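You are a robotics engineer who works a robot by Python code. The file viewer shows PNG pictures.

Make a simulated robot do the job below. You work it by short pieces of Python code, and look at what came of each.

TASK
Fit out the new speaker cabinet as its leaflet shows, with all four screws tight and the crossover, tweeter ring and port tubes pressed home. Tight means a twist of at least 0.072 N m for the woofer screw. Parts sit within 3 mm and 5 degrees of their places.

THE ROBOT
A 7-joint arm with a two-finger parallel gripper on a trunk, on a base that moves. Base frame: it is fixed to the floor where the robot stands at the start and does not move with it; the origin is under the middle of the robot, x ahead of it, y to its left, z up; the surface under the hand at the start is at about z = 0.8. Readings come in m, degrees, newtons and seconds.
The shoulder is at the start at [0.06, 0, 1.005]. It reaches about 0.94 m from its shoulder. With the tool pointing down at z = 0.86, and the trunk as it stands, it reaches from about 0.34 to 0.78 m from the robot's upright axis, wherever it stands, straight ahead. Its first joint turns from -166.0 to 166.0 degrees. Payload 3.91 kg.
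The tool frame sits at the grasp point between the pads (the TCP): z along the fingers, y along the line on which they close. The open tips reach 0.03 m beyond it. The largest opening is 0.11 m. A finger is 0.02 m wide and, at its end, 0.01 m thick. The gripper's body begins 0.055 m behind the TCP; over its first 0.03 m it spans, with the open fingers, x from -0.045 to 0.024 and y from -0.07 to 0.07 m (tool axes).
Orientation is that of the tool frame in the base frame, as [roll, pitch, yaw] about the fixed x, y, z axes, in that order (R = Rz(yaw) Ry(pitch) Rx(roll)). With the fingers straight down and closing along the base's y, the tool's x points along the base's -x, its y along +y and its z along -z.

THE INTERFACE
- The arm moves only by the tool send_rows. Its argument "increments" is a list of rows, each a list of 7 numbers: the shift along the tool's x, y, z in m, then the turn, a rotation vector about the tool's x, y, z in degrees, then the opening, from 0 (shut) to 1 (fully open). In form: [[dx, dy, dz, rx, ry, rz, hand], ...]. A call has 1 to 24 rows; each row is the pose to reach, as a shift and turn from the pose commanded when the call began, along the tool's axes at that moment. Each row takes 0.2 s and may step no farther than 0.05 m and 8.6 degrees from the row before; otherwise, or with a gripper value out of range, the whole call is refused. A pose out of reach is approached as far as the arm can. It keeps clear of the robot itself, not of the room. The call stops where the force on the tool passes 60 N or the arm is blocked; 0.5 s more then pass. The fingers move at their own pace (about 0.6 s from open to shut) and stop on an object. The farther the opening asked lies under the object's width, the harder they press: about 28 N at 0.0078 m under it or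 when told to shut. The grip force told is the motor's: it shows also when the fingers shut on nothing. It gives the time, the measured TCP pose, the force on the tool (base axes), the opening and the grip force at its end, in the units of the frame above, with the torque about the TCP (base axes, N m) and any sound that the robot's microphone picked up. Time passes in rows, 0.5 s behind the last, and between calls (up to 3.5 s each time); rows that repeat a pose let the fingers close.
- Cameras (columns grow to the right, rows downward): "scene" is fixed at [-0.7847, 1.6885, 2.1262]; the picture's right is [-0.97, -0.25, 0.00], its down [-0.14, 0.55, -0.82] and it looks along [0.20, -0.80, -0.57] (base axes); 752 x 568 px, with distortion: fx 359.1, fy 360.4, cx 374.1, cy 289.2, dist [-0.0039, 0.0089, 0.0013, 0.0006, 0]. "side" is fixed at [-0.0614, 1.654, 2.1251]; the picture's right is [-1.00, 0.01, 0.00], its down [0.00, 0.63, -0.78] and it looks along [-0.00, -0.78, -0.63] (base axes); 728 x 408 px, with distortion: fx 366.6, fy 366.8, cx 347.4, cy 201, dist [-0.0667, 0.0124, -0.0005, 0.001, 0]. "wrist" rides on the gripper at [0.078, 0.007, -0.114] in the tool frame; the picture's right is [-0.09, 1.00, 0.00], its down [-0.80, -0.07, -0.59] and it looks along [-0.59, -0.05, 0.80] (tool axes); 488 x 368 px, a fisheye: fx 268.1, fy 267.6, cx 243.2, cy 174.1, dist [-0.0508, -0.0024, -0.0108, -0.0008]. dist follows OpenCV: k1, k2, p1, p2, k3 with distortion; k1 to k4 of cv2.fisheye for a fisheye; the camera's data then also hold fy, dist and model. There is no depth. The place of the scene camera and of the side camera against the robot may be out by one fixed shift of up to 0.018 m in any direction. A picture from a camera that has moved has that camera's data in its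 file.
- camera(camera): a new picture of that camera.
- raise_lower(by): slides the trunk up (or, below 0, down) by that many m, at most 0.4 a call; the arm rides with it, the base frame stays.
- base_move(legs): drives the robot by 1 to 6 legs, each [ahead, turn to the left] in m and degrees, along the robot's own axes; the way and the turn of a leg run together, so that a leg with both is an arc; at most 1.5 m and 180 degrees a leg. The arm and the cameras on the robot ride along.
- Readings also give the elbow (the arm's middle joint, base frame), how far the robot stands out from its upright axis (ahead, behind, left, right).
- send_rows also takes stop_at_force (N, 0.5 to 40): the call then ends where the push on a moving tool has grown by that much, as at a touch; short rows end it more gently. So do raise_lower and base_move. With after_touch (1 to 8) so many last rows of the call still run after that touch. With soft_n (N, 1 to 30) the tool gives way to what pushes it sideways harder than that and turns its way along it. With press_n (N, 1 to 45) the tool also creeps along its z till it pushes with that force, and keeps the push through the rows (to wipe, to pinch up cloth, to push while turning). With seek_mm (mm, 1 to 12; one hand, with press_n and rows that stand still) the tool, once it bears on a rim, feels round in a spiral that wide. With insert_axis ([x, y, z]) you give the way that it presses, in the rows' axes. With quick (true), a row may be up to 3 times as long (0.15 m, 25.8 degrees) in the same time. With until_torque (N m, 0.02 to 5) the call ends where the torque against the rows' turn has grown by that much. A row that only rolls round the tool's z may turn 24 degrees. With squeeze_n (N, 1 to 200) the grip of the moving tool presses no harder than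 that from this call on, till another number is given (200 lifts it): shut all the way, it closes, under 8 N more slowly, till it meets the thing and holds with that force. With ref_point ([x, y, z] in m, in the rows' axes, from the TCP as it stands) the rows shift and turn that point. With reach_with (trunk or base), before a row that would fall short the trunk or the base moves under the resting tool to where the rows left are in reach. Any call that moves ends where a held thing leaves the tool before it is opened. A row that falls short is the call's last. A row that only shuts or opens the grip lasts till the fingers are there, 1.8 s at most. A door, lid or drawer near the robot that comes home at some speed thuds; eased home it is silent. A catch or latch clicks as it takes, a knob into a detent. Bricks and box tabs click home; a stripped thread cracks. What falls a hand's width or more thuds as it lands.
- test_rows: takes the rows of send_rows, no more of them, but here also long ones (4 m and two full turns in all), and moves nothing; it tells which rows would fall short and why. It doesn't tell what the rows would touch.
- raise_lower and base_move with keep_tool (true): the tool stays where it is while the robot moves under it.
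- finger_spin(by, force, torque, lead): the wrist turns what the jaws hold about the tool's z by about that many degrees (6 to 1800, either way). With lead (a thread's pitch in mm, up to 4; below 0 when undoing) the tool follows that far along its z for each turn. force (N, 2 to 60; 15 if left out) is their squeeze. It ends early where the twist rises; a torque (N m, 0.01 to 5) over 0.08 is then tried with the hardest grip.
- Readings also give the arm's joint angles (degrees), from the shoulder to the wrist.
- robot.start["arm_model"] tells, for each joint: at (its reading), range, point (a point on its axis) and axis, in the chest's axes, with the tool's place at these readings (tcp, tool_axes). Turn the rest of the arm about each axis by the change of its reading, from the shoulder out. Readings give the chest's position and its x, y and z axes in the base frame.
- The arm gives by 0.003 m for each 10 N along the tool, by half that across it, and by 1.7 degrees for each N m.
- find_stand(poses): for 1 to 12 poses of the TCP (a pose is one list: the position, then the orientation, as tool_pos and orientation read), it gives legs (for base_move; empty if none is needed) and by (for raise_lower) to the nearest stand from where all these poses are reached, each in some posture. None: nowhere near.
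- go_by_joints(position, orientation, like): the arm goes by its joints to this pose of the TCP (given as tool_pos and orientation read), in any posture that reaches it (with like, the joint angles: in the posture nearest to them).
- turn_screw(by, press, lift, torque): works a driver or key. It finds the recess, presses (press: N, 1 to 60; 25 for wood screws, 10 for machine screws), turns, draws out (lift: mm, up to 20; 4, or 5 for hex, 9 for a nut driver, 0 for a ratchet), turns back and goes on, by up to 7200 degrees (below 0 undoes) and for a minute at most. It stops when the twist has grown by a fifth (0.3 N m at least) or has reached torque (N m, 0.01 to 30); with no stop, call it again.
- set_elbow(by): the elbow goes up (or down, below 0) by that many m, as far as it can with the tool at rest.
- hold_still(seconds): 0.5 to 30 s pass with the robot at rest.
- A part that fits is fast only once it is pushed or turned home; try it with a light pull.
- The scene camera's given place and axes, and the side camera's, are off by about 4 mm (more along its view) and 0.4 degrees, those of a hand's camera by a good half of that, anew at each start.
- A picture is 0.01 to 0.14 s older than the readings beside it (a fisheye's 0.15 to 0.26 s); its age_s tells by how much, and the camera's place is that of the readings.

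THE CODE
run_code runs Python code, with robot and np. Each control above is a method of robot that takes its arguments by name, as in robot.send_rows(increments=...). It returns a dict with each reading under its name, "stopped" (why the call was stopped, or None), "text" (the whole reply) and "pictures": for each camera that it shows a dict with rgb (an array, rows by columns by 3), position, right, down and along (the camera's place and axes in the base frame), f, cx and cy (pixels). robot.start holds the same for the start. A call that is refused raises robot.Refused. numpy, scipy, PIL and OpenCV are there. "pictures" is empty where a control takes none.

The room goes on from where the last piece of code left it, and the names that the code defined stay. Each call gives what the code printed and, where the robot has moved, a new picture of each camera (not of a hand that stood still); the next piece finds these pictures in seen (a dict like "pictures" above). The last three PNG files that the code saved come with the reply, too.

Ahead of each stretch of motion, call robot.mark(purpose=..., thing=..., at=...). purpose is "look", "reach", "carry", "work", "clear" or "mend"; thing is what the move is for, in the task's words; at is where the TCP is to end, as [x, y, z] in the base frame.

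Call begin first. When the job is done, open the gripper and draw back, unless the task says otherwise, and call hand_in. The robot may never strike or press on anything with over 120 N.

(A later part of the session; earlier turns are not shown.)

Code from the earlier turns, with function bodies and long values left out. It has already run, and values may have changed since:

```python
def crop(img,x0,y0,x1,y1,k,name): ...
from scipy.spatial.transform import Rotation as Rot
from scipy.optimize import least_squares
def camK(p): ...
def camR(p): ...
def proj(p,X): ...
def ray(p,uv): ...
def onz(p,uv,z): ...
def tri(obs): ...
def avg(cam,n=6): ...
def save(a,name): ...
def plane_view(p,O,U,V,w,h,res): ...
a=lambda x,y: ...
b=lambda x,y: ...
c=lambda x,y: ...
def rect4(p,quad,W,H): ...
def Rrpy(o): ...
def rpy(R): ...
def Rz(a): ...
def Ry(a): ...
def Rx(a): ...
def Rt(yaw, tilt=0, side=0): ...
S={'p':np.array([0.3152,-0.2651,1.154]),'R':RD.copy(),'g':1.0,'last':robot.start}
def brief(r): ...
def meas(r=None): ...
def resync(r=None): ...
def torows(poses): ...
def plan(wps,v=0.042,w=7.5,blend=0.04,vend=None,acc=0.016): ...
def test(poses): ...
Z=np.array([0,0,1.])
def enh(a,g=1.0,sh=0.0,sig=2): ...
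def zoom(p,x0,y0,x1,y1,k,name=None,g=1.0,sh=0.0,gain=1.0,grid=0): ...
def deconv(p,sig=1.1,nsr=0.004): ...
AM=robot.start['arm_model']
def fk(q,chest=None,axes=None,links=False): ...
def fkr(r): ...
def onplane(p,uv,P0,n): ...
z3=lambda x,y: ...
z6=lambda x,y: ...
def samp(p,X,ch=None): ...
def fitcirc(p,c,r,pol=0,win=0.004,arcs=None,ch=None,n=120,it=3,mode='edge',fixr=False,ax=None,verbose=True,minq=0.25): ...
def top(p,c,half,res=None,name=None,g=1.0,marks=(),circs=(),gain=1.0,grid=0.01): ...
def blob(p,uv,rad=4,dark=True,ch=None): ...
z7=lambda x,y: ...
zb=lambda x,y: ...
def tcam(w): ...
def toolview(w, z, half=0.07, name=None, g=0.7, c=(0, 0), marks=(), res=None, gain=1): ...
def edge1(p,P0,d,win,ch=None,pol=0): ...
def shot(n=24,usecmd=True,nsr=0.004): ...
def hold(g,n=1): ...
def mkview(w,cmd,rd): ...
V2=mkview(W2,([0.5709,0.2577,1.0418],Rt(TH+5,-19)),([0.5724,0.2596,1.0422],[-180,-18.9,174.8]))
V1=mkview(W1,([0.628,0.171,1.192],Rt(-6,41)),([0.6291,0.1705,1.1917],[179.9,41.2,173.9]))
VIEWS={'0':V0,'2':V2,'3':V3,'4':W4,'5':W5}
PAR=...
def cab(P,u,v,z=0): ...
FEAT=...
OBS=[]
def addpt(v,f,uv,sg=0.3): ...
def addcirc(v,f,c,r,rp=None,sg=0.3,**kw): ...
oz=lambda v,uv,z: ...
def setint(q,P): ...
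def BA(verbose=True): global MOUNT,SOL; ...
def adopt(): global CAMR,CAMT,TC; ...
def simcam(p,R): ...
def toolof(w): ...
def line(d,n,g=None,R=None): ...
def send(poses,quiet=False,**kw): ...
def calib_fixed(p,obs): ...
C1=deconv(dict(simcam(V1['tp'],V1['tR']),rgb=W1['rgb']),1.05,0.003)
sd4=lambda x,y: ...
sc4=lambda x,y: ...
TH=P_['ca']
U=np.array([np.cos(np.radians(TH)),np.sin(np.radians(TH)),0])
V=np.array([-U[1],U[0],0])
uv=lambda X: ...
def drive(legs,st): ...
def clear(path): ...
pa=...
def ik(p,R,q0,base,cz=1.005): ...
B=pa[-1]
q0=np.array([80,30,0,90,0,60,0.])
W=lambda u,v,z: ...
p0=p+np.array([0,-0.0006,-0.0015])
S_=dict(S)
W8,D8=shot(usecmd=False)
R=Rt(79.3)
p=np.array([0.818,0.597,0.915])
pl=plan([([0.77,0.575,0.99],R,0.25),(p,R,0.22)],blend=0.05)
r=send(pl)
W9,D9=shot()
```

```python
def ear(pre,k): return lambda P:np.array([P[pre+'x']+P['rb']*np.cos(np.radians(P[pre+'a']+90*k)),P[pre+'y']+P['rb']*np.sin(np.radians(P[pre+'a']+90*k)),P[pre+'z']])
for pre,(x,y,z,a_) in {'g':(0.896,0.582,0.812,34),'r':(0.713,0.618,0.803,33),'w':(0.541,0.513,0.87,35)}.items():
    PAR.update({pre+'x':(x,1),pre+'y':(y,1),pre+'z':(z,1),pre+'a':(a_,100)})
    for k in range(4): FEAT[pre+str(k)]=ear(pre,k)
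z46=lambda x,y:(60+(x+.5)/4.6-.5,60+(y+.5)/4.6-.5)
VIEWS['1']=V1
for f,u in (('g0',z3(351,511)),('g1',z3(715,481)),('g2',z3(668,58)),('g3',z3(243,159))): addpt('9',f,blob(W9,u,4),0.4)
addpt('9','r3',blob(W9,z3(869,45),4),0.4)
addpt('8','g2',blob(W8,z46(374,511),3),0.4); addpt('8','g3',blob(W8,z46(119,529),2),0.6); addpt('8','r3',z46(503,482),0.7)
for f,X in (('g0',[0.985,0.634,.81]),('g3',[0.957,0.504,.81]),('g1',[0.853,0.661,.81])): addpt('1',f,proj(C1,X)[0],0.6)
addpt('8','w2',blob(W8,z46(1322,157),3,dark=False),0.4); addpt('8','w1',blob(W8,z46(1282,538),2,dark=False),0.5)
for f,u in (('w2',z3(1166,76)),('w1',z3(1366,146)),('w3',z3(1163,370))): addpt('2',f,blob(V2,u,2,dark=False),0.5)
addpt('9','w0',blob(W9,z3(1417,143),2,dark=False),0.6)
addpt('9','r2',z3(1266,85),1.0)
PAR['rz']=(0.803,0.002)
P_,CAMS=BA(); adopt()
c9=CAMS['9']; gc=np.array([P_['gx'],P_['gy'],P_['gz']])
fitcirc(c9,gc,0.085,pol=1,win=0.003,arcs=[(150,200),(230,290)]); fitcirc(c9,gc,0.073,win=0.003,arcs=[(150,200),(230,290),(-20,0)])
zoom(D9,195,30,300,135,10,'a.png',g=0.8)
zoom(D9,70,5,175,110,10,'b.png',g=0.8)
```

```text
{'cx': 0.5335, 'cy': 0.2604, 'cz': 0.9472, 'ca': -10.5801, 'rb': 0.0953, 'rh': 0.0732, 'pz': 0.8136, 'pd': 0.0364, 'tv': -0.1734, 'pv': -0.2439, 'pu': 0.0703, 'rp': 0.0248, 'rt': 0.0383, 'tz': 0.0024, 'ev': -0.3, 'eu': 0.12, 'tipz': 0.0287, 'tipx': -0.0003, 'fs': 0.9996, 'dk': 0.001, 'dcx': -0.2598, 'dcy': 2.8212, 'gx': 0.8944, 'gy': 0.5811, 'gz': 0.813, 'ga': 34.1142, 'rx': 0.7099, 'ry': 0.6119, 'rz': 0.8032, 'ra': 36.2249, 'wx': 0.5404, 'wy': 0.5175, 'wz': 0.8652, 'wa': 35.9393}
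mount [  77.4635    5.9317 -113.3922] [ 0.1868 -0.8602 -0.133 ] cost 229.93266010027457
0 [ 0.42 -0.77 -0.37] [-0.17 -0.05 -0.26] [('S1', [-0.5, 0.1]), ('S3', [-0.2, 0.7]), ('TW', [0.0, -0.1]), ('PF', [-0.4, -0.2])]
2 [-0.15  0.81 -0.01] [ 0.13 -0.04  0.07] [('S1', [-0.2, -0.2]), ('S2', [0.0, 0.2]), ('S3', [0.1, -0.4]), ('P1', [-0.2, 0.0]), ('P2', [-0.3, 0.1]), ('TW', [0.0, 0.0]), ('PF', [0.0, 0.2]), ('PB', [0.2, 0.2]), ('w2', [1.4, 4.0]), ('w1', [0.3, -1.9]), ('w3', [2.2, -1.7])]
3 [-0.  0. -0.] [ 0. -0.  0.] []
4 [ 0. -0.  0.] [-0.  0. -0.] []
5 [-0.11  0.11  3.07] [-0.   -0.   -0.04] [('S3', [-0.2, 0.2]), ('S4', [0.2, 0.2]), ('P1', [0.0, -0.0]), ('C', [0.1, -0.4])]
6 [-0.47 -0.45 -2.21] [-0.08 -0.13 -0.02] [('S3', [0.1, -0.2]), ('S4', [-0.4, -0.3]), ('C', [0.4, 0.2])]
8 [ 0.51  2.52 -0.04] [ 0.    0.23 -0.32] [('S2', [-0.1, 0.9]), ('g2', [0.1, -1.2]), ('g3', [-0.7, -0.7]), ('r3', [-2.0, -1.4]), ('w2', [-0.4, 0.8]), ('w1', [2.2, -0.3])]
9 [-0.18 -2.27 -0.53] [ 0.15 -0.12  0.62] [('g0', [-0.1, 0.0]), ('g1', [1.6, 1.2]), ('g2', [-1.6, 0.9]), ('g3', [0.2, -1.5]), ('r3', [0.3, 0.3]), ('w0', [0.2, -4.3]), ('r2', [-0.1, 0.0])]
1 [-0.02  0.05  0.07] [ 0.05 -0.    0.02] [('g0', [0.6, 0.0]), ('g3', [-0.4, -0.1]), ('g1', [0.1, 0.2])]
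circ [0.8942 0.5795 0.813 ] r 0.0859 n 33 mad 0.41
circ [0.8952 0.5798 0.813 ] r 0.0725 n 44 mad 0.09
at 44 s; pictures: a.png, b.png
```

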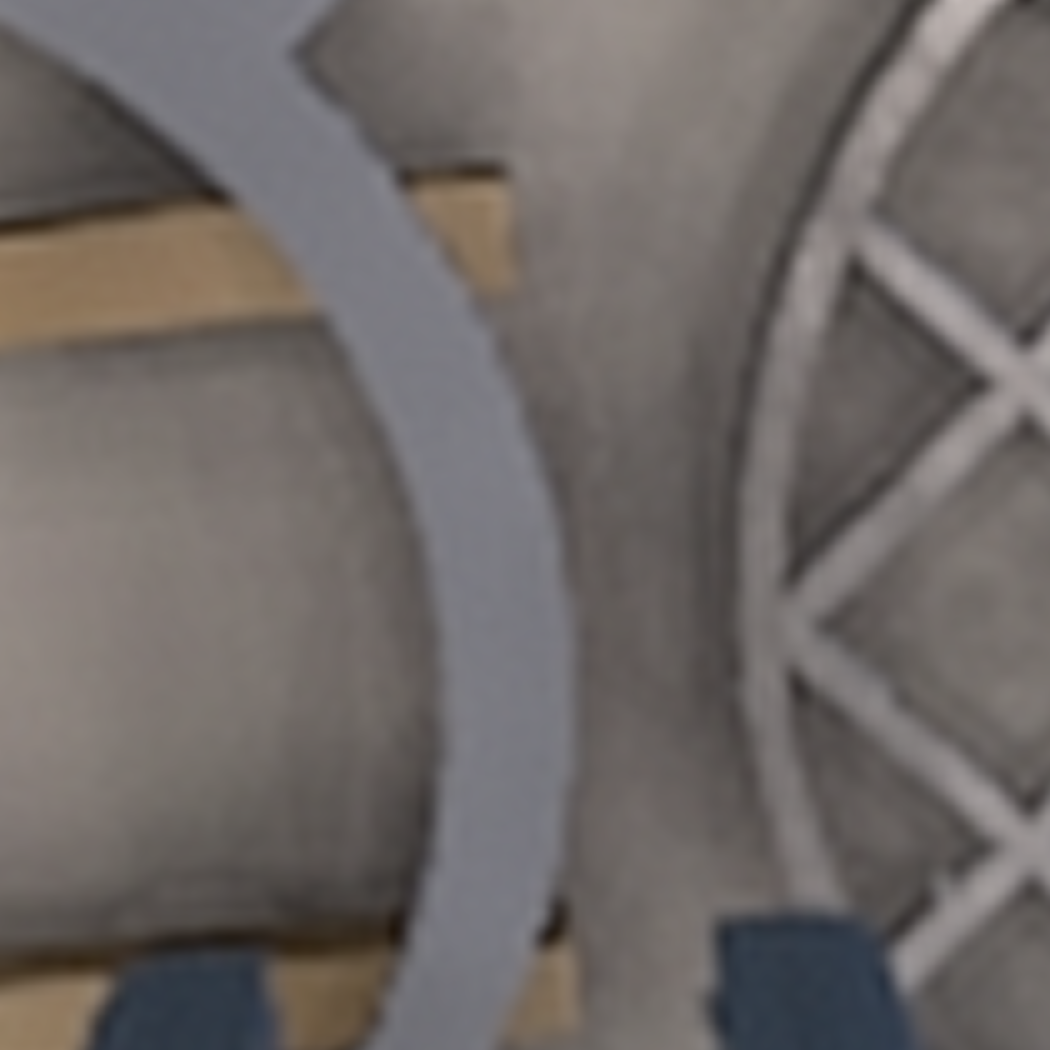

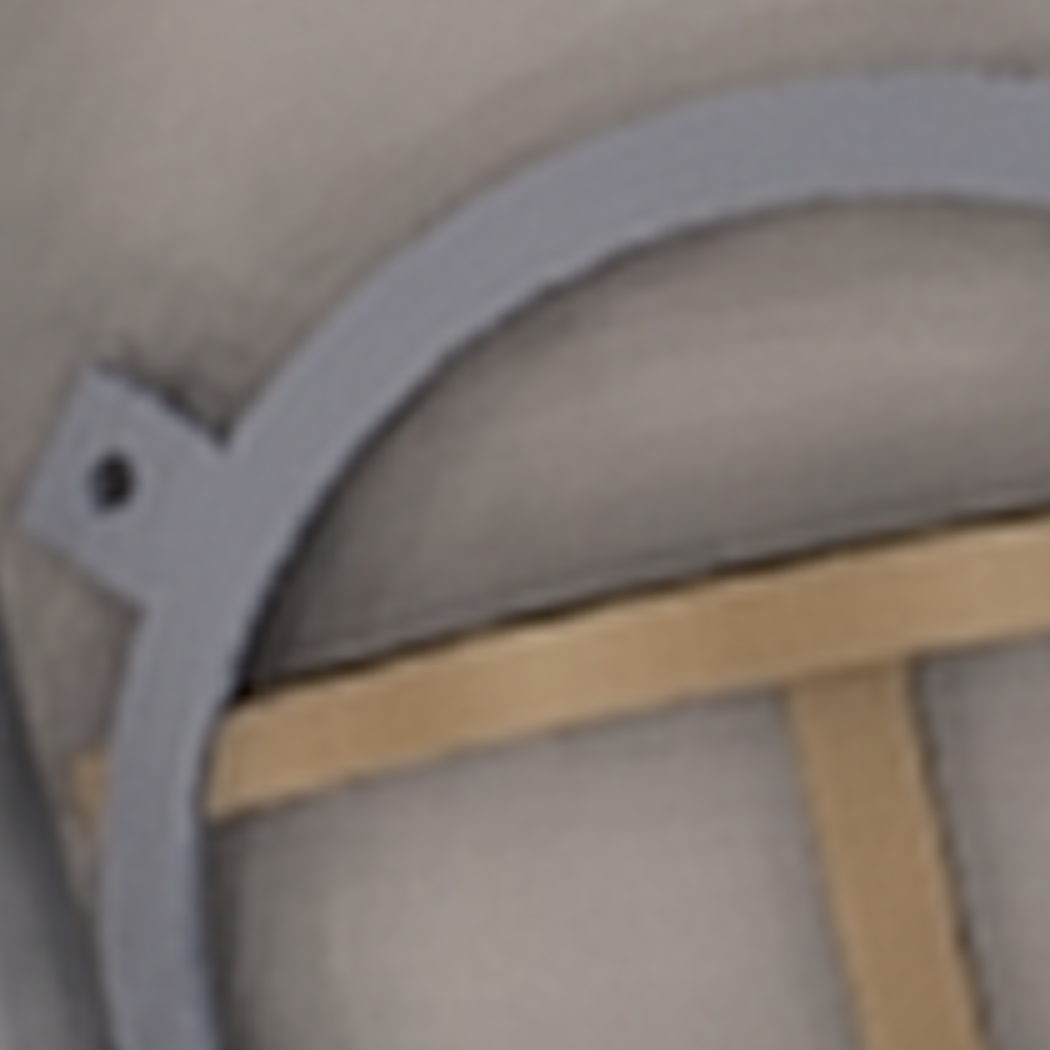

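```python
man={('8','w2'):z46(1322,157),('8','w1'):z46(1282,538),('2','w2'):z3(1166,76),('2','w1'):z3(1366,146),('2','w3'):z3(1163,370),('9','w0'):z3(1417,143)}
for i,o in enumerate(OBS):
    if (o[0],o[1]) in man: print(o[0],o[1],o[2],np.round(man[o[0],o[1]],2))
def hole(p,X,half=0.005,dark=True,show=None):
    """centre of a small round hole by rotational symmetry in the rectified view"""
    X=np.array(X,float); an=np.radians(np.arange(0,180,12)); rs=np.linspace(0.0008,half,7)
    d=np.stack([np.cos(an),np.sin(an),0*an],1)[:,None,:]*rs[None,:,None]
    def f(x):
        c_=X+np.array([x[0],x[1],0])*0.001; a_,_=samp(p,c_+d); b_,_=samp(p,c_-d); return (a_-b_).ravel()
    so=least_squares(f,[0,0],diff_step=None,x_scale=1,jac=lambda x:np.stack([(f(x+e)-f(x-e))/0.1 for e in np.eye(2)*0.05],1),bounds=(-2.5,2.5),loss='soft_l1',f_scale=4)
    return X+np.r_[so.x,0]*0.001
for i,o in enumerate(OBS):
    if (o[0],o[1]) in man:
        p=VIEWS[o[0]]; X=hole(p,onz(p,man[o[0],o[1]],0.866)[0],0.004); u=proj(p,X)[0]; print(o[:2],u,X); OBS[i]=(o[0],o[1],u,0.5,None)
P_,CAMS=BA(); adopt()
```

```text
8 w2 [347.6331  93.8981] [347.    93.74]
8 w1 [337.9744 175.8555] [338.3  176.57]
2 w2 [386.4804  20.9865] [388.33  25.  ]
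2 w1 [453.6602  50.0147] [455.    48.33]
2 w3 [387.1257 125.6137] [387.33 123.  ]
9 w0 [471.0267  68.1362] [472.    47.33]
('8', 'w2') [347.6146  93.8583] [0.4638 0.4573 0.866 ]
('8', 'w1') [338.128  175.7247] [0.4888 0.59   0.866 ]
('2', 'w2') [387.9452  24.2844] [0.4627 0.4606 0.866 ]
('2', 'w1') [454.6748  49.2867] [0.488  0.5935 0.866 ]
('2', 'w3') [387.169  123.7278] [0.5952 0.4346 0.866 ]
('9', 'w0') [471.3293  46.7051] [0.6168 0.5634 0.866 ]
{'cx': 0.5336, 'cy': 0.2592, 'cz': 0.9495, 'ca': -10.7789, 'rb': 0.0939, 'rh': 0.0722, 'pz': 0.8187, 'pd': 0.0358, 'tv': -0.1718, 'pv': -0.2416, 'pu': 0.0695, 'rp': 0.0245, 'rt': 0.038, 'tz': 0.0019, 'ev': -0.3, 'eu': 0.12, 'tipz': 0.0281, 'tipx': -0.0002, 'fs': 1.0053, 'dk': -0.0013, 'dcx': 0.6631, 'dcy': 1.3136, 'gx': 0.8931, 'gy': 0.5807, 'gz': 0.8162, 'ga': 33.4409, 'rx': 0.7118, 'ry': 0.6142, 'rz': 0.8042, 'ra': 34.8982, 'wx': 0.5426, 'wy': 0.5088, 'wz': 0.8709, 'wa': 34.1673}
mount [  77.9824    6.0876 -114.8363] [-0.0434 -0.4757 -0.0489] cost 68.64873277749658
0 [ 0.14 -0.01  0.01] [ 0.01 -0.03 -0.05] [('S1', [-0.3, 0.0]), ('S3', [0.0, 0.3]), ('TW', [0.2, -0.2]), ('PF', [0.0, 0.1])]
2 [-0.27 -0.16 -1.13] [-0.02 -0.03  0.01] [('S1', [0.0, -0.1]), ('S2', [-0.1, 0.1]), ('S3', [0.1, -0.3]), ('P1', [-0.0, 0.0]), ('P2', [-0.0, 0.1]), ('TW', [-0.0, 0.0]), ('PF', [-0.0, 0.1]), ('PB', [0.0, 0.1]), ('w2', [-0.0, -0.2]), ('w1', [0.3, 0.1]), ('w3', [0.0, -0.0])]
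3 [ 0.  0. -0.] [-0. -0. -0.] []
4 [ 0. -0. -0.] [-0.  0.  0.] []
5 [0.21 0.02 2.75] [ 0.01 -0.02 -0.03] [('S3', [-0.2, 0.2]), ('S4', [0.1, 0.1]), ('P1', [0.1, -0.0]), ('C', [0.1, -0.3])]
6 [-0.17 -0.48 -1.54] [-0.06 -0.16  0.01] [('S3', [0.0, -0.2]), ('S4', [-0.3, -0.4]), ('C', [0.3, 0.6])]
8 [ 0.07  0.8  -0.05] [ 0.05 -0.03  0.04] [('S2', [0.0, 0.2]), ('g2', [0.5, 0.4]), ('g3', [-0.1, -0.4]), ('r3', [-0.9, 0.0]), ('w2', [0.0, -0.1]), ('w1', [-0.2, -0.4])]
9 [ 0.3  -0.44 -0.12] [ 0.08  0.06 -0.02] [('g0', [-0.1, -0.0]), ('g1', [1.6, 0.7]), ('g2', [-2.0, 0.6]), ('g3', [0.4, -1.6]), ('r3', [0.3, 0.0]), ('w0', [0.0, 0.1]), ('r2', [-1.7, 0.0])]
1 [-0.27  0.27 -0.03] [0.07 0.08 0.13] [('g0', [0.6, -0.3]), ('g3', [0.2, -0.4]), ('g1', [0.2, 0.1])]
at 44 s; pictures: none, as the robot has not moved
```

```python
man={('9','g0'):z3(351,511),('9','g1'):z3(715,481),('9','g2'):z3(668,58),('9','g3'):z3(243,159),('9','r3'):z3(869,45),('8','g2'):z46(374,511),('8','g3'):z46(119,529)}
for i,o in enumerate(OBS):
    if (o[0],o[1]) in man:
        p=VIEWS[o[0]]; X=hole(p,onz(p,man[o[0],o[1]],0.813)[0],0.005); u=proj(p,X)[0]; print(o[:2],o[2],u,np.round(man[o[0],o[1]],1),X); OBS[i]=(o[0],o[1],u,0.4,None)
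P_,CAMS=BA(); adopt()
c9=CAMS['9']; gc=np.array([P_['gx'],P_['gy'],P_['gz']])
fitcirc(c9,gc,0.085,win=0.003,arcs=[(150,200),(230,290)]); fitcirc(c9,gc,0.073,win=0.003,arcs=[(150,200),(230,290),(-20,0)])
top(deconv(c9),gc,0.11,name='a.png',g=0.7,marks=[FEAT['g%d'%k](P_) for k in range(4)])
```

```text
('9', 'g0') [116.5063 169.9604] [116.3499 169.9919] [116.7 170. ] [0.9738 0.6346 0.813 ]
('9', 'g1') [238.4227 160.465 ] [238.0898 160.2365] [238. 160.] [0.8432 0.6596 0.813 ]
('9', 'g2') [228.4847  18.3606] [222.2334  19.054 ] [222.3  19. ] [0.818  0.5285 0.813 ]
('9', 'g3') [80.8692 52.7164] [80.76   52.7727] [80.7 52.7] [0.9481 0.5041 0.813 ]
('9', 'r3') [288.6485  13.684 ] [289.2845  14.7426] [289.3  14.7] [0.7667 0.5379 0.813 ]
('8', 'g2') [140.8064 170.5033] [140.9339 170.4419] [140.9 170.7] [0.817  0.5285 0.813 ]
('8', 'g3') [ 85.2033 175.3615] [ 85.0162 175.2614] [ 85.5 174.6] [0.9483 0.5036 0.813 ]
{'cx': 0.5336, 'cy': 0.2592, 'cz': 0.9496, 'ca': -10.7878, 'rb': 0.0939, 'rh': 0.0722, 'pz': 0.8184, 'pd': 0.0359, 'tv': -0.1719, 'pv': -0.2417, 'pu': 0.0695, 'rp': 0.0245, 'rt': 0.038, 'tz': 0.0018, 'ev': -0.3, 'eu': 0.12, 'tipz': 0.028, 'tipx': -0.0002, 'fs': 1.0042, 'dk': -0.0004, 'dcx': 0.5236, 'dcy': 0.8056, 'gx': 0.8958, 'gy': 0.5808, 'gz': 0.8142, 'ga': 34.0672, 'rx': 0.7111, 'ry': 0.6148, 'rz': 0.804, 'ra': 35.2354, 'wx': 0.5429, 'wy': 0.5091, 'wz': 0.8705, 'wa': 34.1773}
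mount [  77.7975    6.3706 -114.8492] [ 0.0553 -0.3184  0.0131] cost 32.32116849703324
0 [0.11 0.06 0.08] [ 0.05 -0.04 -0.03] [('S1', [-0.2, 0.0]), ('S3', [0.1, 0.3]), ('TW', [0.2, -0.2]), ('PF', [0.0, 0.2])]
2 [-0.25 -0.15 -1.18] [ 0.03 -0.08 -0.01] [('S1', [0.0, -0.0]), ('S2', [-0.2, 0.1]), ('S3', [0.0, -0.3]), ('P1', [0.0, 0.1]), ('P2', [0.0, 0.2]), ('TW', [-0.0, 0.0]), ('PF', [-0.1, -0.0]), ('PB', [0.0, 0.0]), ('w2', [0.0, -0.1]), ('w1', [0.3, -0.1]), ('w3', [0.1, 0.0])]
3 [-0. -0. -0.] [ 0. -0. -0.] []
4 [-0. -0.  0.] [ 0. -0.  0.] []
5 [ 0.25 -0.    2.72] [ 0.03  0.01 -0.02] [('S3', [-0.2, 0.2]), ('S4', [0.2, 0.1]), ('P1', [0.1, 0.0]), ('C', [-0.0, -0.2])]
6 [-0.1  -0.65 -1.49] [-0.05 -0.11  0.02] [('S3', [0.1, -0.2]), ('S4', [-0.3, -0.4]), ('C', [0.2, 0.7])]
8 [0.15 0.79 0.05] [ 0.04 -0.04 -0.04] [('S2', [0.1, 0.2]), ('g2', [-0.3, 0.0]), ('g3', [0.1, -0.1]), ('r3', [-0.0, 0.5]), ('w2', [-0.0, 0.0]), ('w1', [-0.0, -0.3])]
9 [ 0.07 -0.23 -0.19] [-0.04 -0.06 -0.02] [('g0', [-0.0, -0.2]), ('g1', [0.1, -0.1]), ('g2', [0.1, 0.2]), ('g3', [-0.3, -0.0]), ('r3', [0.1, -0.1]), ('w0', [-0.1, -0.0]), ('r2', [-1.3, 0.0])]
1 [-0.23  0.19 -0.07] [0.02 0.07 0.12] [('g0', [0.7, -0.4]), ('g3', [0.2, -0.1]), ('g1', [-0.1, -0.2])]
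circ [0.8958 0.5811 0.8142] r 0.0839 n 37 mad 0.05
circ [0.8951 0.5803 0.8142] r 0.0725 n 44 mad 0.09
at 44 s; pictures: a.png
```

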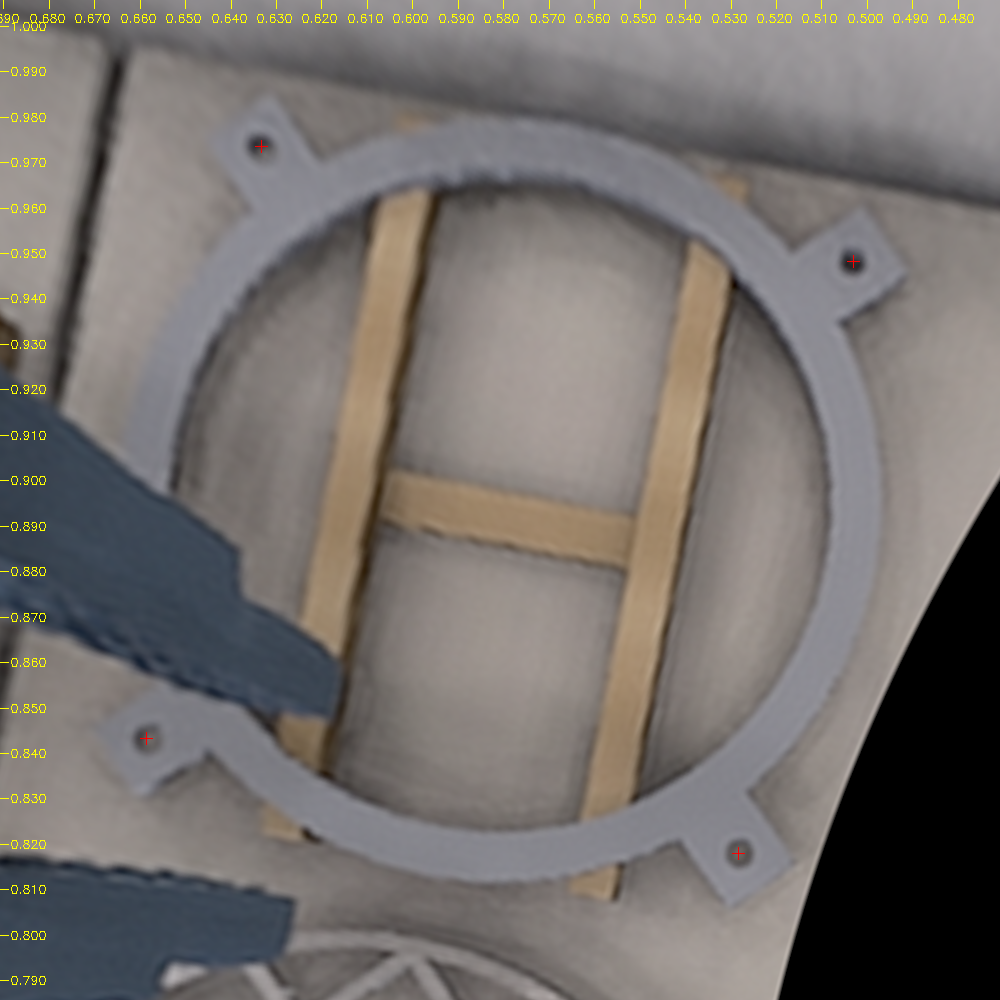

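```python
for z in (0.812,0.816,0.82,0.824):
    fitcirc(c9,onz(c9,proj(c9,[0.7125,0.617,0.815]),z)[0],0.0865*(1.029-z)/(1.029-.815),pol=-1,win=0.003,arcs=[(-30,20),(60,200)])
def dirv(a): return np.array([np.cos(np.radians(a)),np.sin(np.radians(a)),0])
def rel(c,p,R=None):
    """command that brings the tool from view c's fitted pose to the true pose p,R"""
    pc,Rc=c['cmd']; p2=pc+(np.array(p)-c['tp2'])
    return p2 if R is None else (p2,R@c['tR2'].T@Rc)
ga=P_['ga']+135; g=gc+0.0778*dirv(ga); g[2]=0.8385
p,R=rel(c9,g,Rt(ga-90)); print(g,p,rpy(R))
pl=plan([([p[0],p[1],0.87],R,0.16),(p,R,0.15)],v=0.022,acc=0.007,blend=0.012,vend=0.003)
r=send(pl)
W10,D10=shot()
toolview(D10,0.025,0.05,name='a.png',g=0.7)
```

```text
circ [0.7111 0.6177 0.812 ] r 0.0898 n 43 mad 0.11
circ [0.7127 0.6159 0.816 ] r 0.0882 n 43 mad 0.11
circ [0.7143 0.6142 0.82  ] r 0.0865 n 43 mad 0.11
circ [0.7159 0.6124 0.824 ] r 0.0849 n 43 mad 0.10
[0.8194 0.5956 0.8385] [0.8177 0.595  0.8391] [179.83095649374786, 0.0460346543440912, -100.92967844091768]
time_s: 46.1 | tool_pos: [0.8189, 0.5947, 0.8374] | orientation: [179.6, -0.2, -101.2] | force: [0.3, -0.1, 0.6] | torque: [-0.01, 0.05, 0.0] | opening: 0.0167 | finger_force: 0.0 | joint angles: [52.4, 58.0, -9.9, 60.8, 9.6, 62.3, -62.4] | joints allow a turn about the tool's z of: [260.0, -130.0] | robot x, y, heading: [0.1908, 0.292, 78.6]
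  cmd [0.8177 0.595  0.8391] err [ 1.189  -0.2764 -1.7042]
pose [0.8184 0.5945 0.8379] [ 179.68   -0.06 -101.11] cam-cmd [ 0.8228 -1.2272 -1.7834]
at 46 s; pictures: scene, wrist, side, a.png
```

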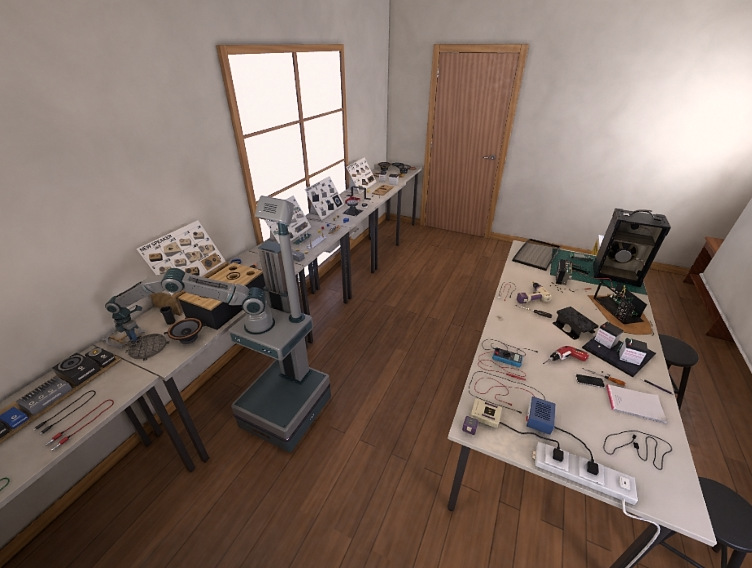

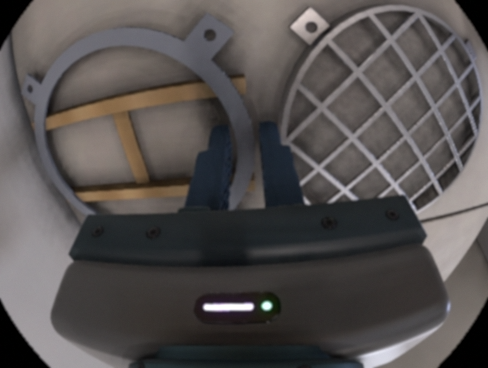

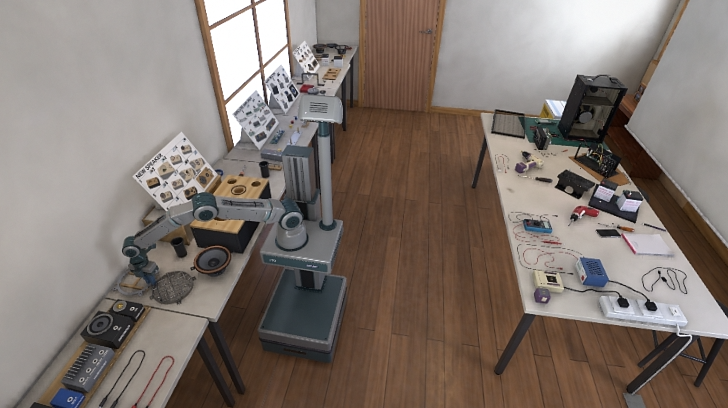

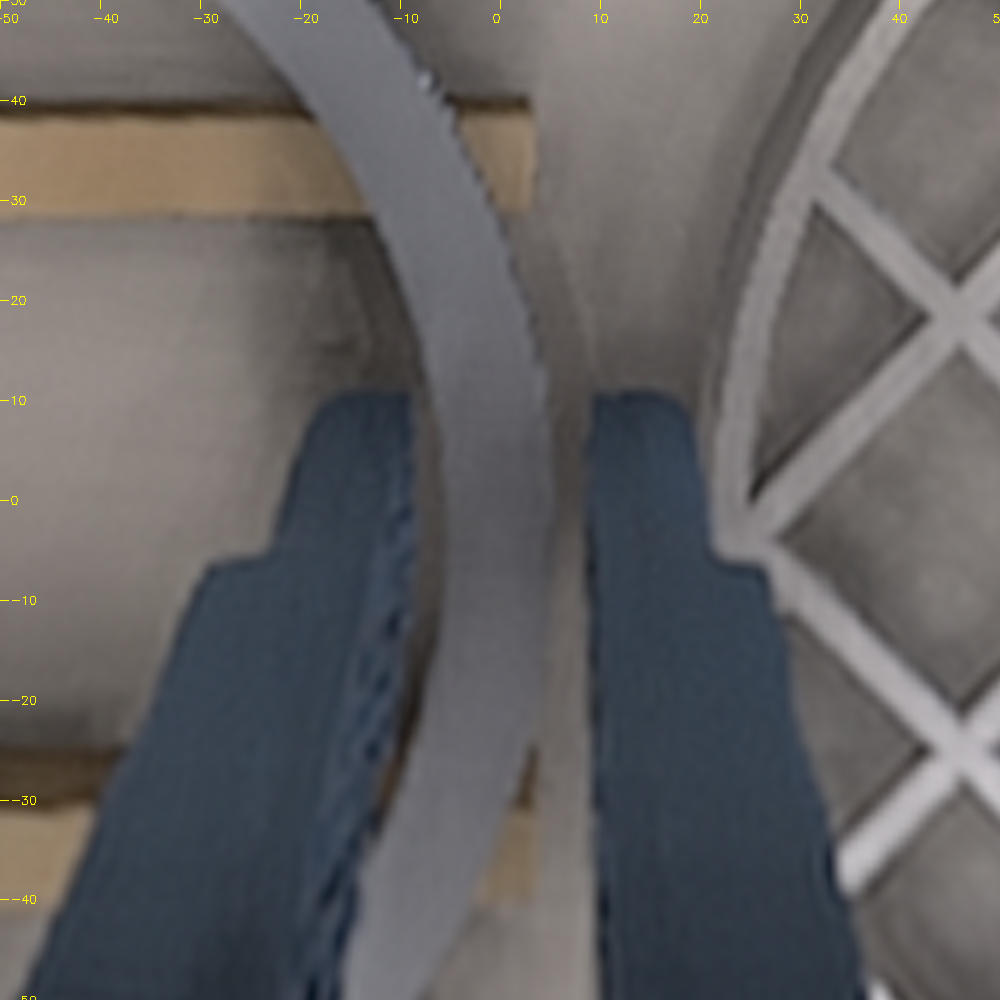

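```python
VIEWS['10']=W10
def addhole(v,f,half=0.005,sg=0.4,X=None):
    p=VIEWS[v]; X=hole(p,FEAT[f](SOL) if X is None else X,half); u=proj(p,X)[0]; addpt(v,f,u,sg); return X
for f in ('g2','g3','r3'): print(f,addhole('10',f))
PAR['rgo']=(0.084,1); FEAT['G']=lambda P:np.array([P['gx'],P['gy'],P['gz']+0.001])
addcirc('10','G',gc,0.084,'rgo',win=0.002,arcs=[(150,200),(230,290)],sg=0.6); addcirc('9','G',gc,0.084,'rgo',win=0.002,arcs=[(150,200),(230,290)],sg=0.6)
P_,CAMS=BA(); adopt()
c=CAMS['10']; print('gasket centre in tool',c['tR2'].T@(FEAT['G'](P_)-c['tp2']),c['tp2'])
```

```text
g2 [0.8179 0.5291 0.8142]
g3 [0.9482 0.5046 0.8142]
r3 [0.7643 0.5395 0.804 ]
circ [0.8959 0.5825 0.8142] r 0.0841 n 33 mad 0.11
circ [0.8952 0.5814 0.8142] r 0.0835 n 37 mad 0.06
{'cx': 0.5336, 'cy': 0.2592, 'cz': 0.9495, 'ca': -10.7668, 'rb': 0.0939, 'rh': 0.0722, 'pz': 0.8184, 'pd': 0.0359, 'tv': -0.1719, 'pv': -0.2418, 'pu': 0.0695, 'rp': 0.0245, 'rt': 0.038, 'tz': 0.0018, 'ev': -0.3, 'eu': 0.12, 'tipz': 0.0281, 'tipx': -0.0002, 'fs': 1.004, 'dk': -0.0006, 'dcx': 0.5024, 'dcy': 0.8008, 'gx': 0.8956, 'gy': 0.5814, 'gz': 0.8139, 'ga': 34.2185, 'rx': 0.7105, 'ry': 0.6152, 'rz': 0.8045, 'ra': 35.4279, 'wx': 0.5427, 'wy': 0.5092, 'wz': 0.8707, 'wa': 34.2349, 'rgo': 0.083}
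mount [  77.821     6.3239 -114.6554] [ 0.0542 -0.3363 -0.0096] cost 36.19825449609856
0 [0.15 0.01 0.05] [ 0.03 -0.04 -0.05] [('S1', [-0.2, 0.0]), ('S3', [0.1, 0.3]), ('TW', [0.2, -0.2]), ('PF', [0.0, 0.2])]
2 [-0.24 -0.11 -1.15] [ 0.03 -0.07 -0.  ] [('S1', [0.0, -0.0]), ('S2', [-0.1, 0.1]), ('S3', [0.0, -0.3]), ('P1', [0.0, 0.1]), ('P2', [0.0, 0.2]), ('TW', [-0.0, 0.0]), ('PF', [-0.1, -0.0]), ('PB', [0.0, 0.0]), ('w2', [0.0, -0.1]), ('w1', [0.3, -0.1]), ('w3', [0.2, 0.1])]
3 [-0.  0.  0.] [0. 0. 0.] []
4 [ 0. -0. -0.] [ 0.  0. -0.] []
5 [0.23 0.04 2.74] [ 0.02  0.01 -0.02] [('S3', [-0.2, 0.2]), ('S4', [0.2, 0.1]), ('P1', [0.1, 0.0]), ('C', [-0.0, -0.2])]
6 [-0.12 -0.59 -1.48] [-0.05 -0.11  0.01] [('S3', [0.1, -0.2]), ('S4', [-0.3, -0.4]), ('C', [0.2, 0.7])]
8 [0.09 0.84 0.09] [ 0.05 -0.03 -0.02] [('S2', [0.1, 0.2]), ('g2', [-0.3, -0.1]), ('g3', [0.2, -0.1]), ('r3', [0.1, 0.7]), ('w2', [0.0, 0.0]), ('w1', [-0.0, -0.3])]
9 [-0.12  0.2  -0.02] [-0.04 -0.03  0.02] [('g0', [0.1, -0.2]), ('g1', [0.1, -0.3]), ('g2', [-0.1, 0.2]), ('g3', [-0.3, 0.1]), ('r3', [0.5, 0.1]), ('w0', [-0.1, -0.1]), ('r2', [-1.0, 0.0]), ('G', [-0.5, 0.2])]
1 [-0.25  0.23 -0.06] [0.04 0.07 0.13] [('g0', [0.7, -0.4]), ('g3', [0.3, -0.0]), ('g1', [-0.1, -0.2])]
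10 [ 0.26 -0.61 -0.3 ] [ 0.01 -0.03 -0.03] [('g2', [0.3, 0.1]), ('g3', [-0.1, -0.2]), ('r3', [-0.3, -0.2]), ('G', [-0.3, 0.1])]
gasket centre in tool [-0.0027 -0.0781  0.0224] [0.8186 0.5939 0.8376]
at 46 s; pictures: none, as the robot has not moved
```

```python
p=S['p']+S['R']@np.array([-0.0022,0,-0.0012]); R=S['R']
r=send([(p,R,0.15),(p,R,0.0)])
W11,D11=shot(12)
ct=np.array([0,-0.078,0.0245]); Cc=FEAT['C'](P_)
def at(cen,yaw,ct,g=0,tilt=0,side=0): R=Rt(yaw,tilt,side); return (np.array(cen)-R@ct,R,g)
fin=at(Cc+np.array([0,0,0.016]),P_['ca']+45,ct)
robot.mark(purpose='carry',thing='gasket ring',at=(fin[0]-np.array([0,0,0.013])).tolist())
pl=plan([(p+np.array([-0.004,0,0.05]),R,0),at(W(0.55,0.66,0.99),62,ct),at(Cc+np.array([0,0.02,0.05]),36,ct),fin],v=0.04,blend=0.035,acc=0.012,vend=0.005); test(pl)
r=send(pl)
W12,D12=shot(); 
zoom(D12,0,0,488,230,3,'a.png',g=0.8)
toolview(D11,0.0245,0.13,name='b.png',c=(0.02,-0.07))
toolview(D12,0.0245,0.13,name='c.png',c=(0.02,-0.07))
```

```text
time_s: 46.8 | tool_pos: [0.8206, 0.5964, 0.8387] | orientation: [179.6, -0.2, -101.2] | force: [0.3, -0.4, 0.1] | torque: [-0.03, 0.02, 0.01] | opening: 0.0088 | finger_force: 27.4 | joint angles: [52.3, 58.2, -9.8, 60.2, 9.6, 62.6, -62.2] | joints allow a turn about the tool's z of: [260.0, -130.0] | robot x, y, heading: [0.1908, 0.292, 78.6]
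  cmd [0.8181 0.5971 0.8403] err [ 2.4686 -0.7349 -1.606 ]
pose [0.8194 0.5959 0.8391] [ 179.67   -0.07 -101.1 ] cam-cmd [ 1.3725 -2.8365 -2.1397]
18 rows: every row is in reach
time_s: 51.0 | tool_pos: [0.487, 0.3266, 0.9912] | orientation: [-179.7, 0.0, -145.9] | force: [0.5, -0.5, 0.5] | torque: [0.01, -0.01, -0.02] | opening: 0.0088 | finger_force: 27.9 | joint angles: [48.6, -7.9, -32.4, 135.6, -5.7, 51.2, -32.7] | joints allow a turn about the tool's z of: [210.0, -160.0] | robot x, y, heading: [0.1908, 0.292, 78.6]
  cmd [0.4897 0.3237 0.99  ] err [-2.7023  2.8645  1.2473]
pose [0.4882 0.3252 0.9907] [-179.83    0.01 -145.85] cam-cmd [-1.8214  1.6409  1.0022]
at 51 s; pictures: scene, wrist, side, a.png, b.png, c.png
```

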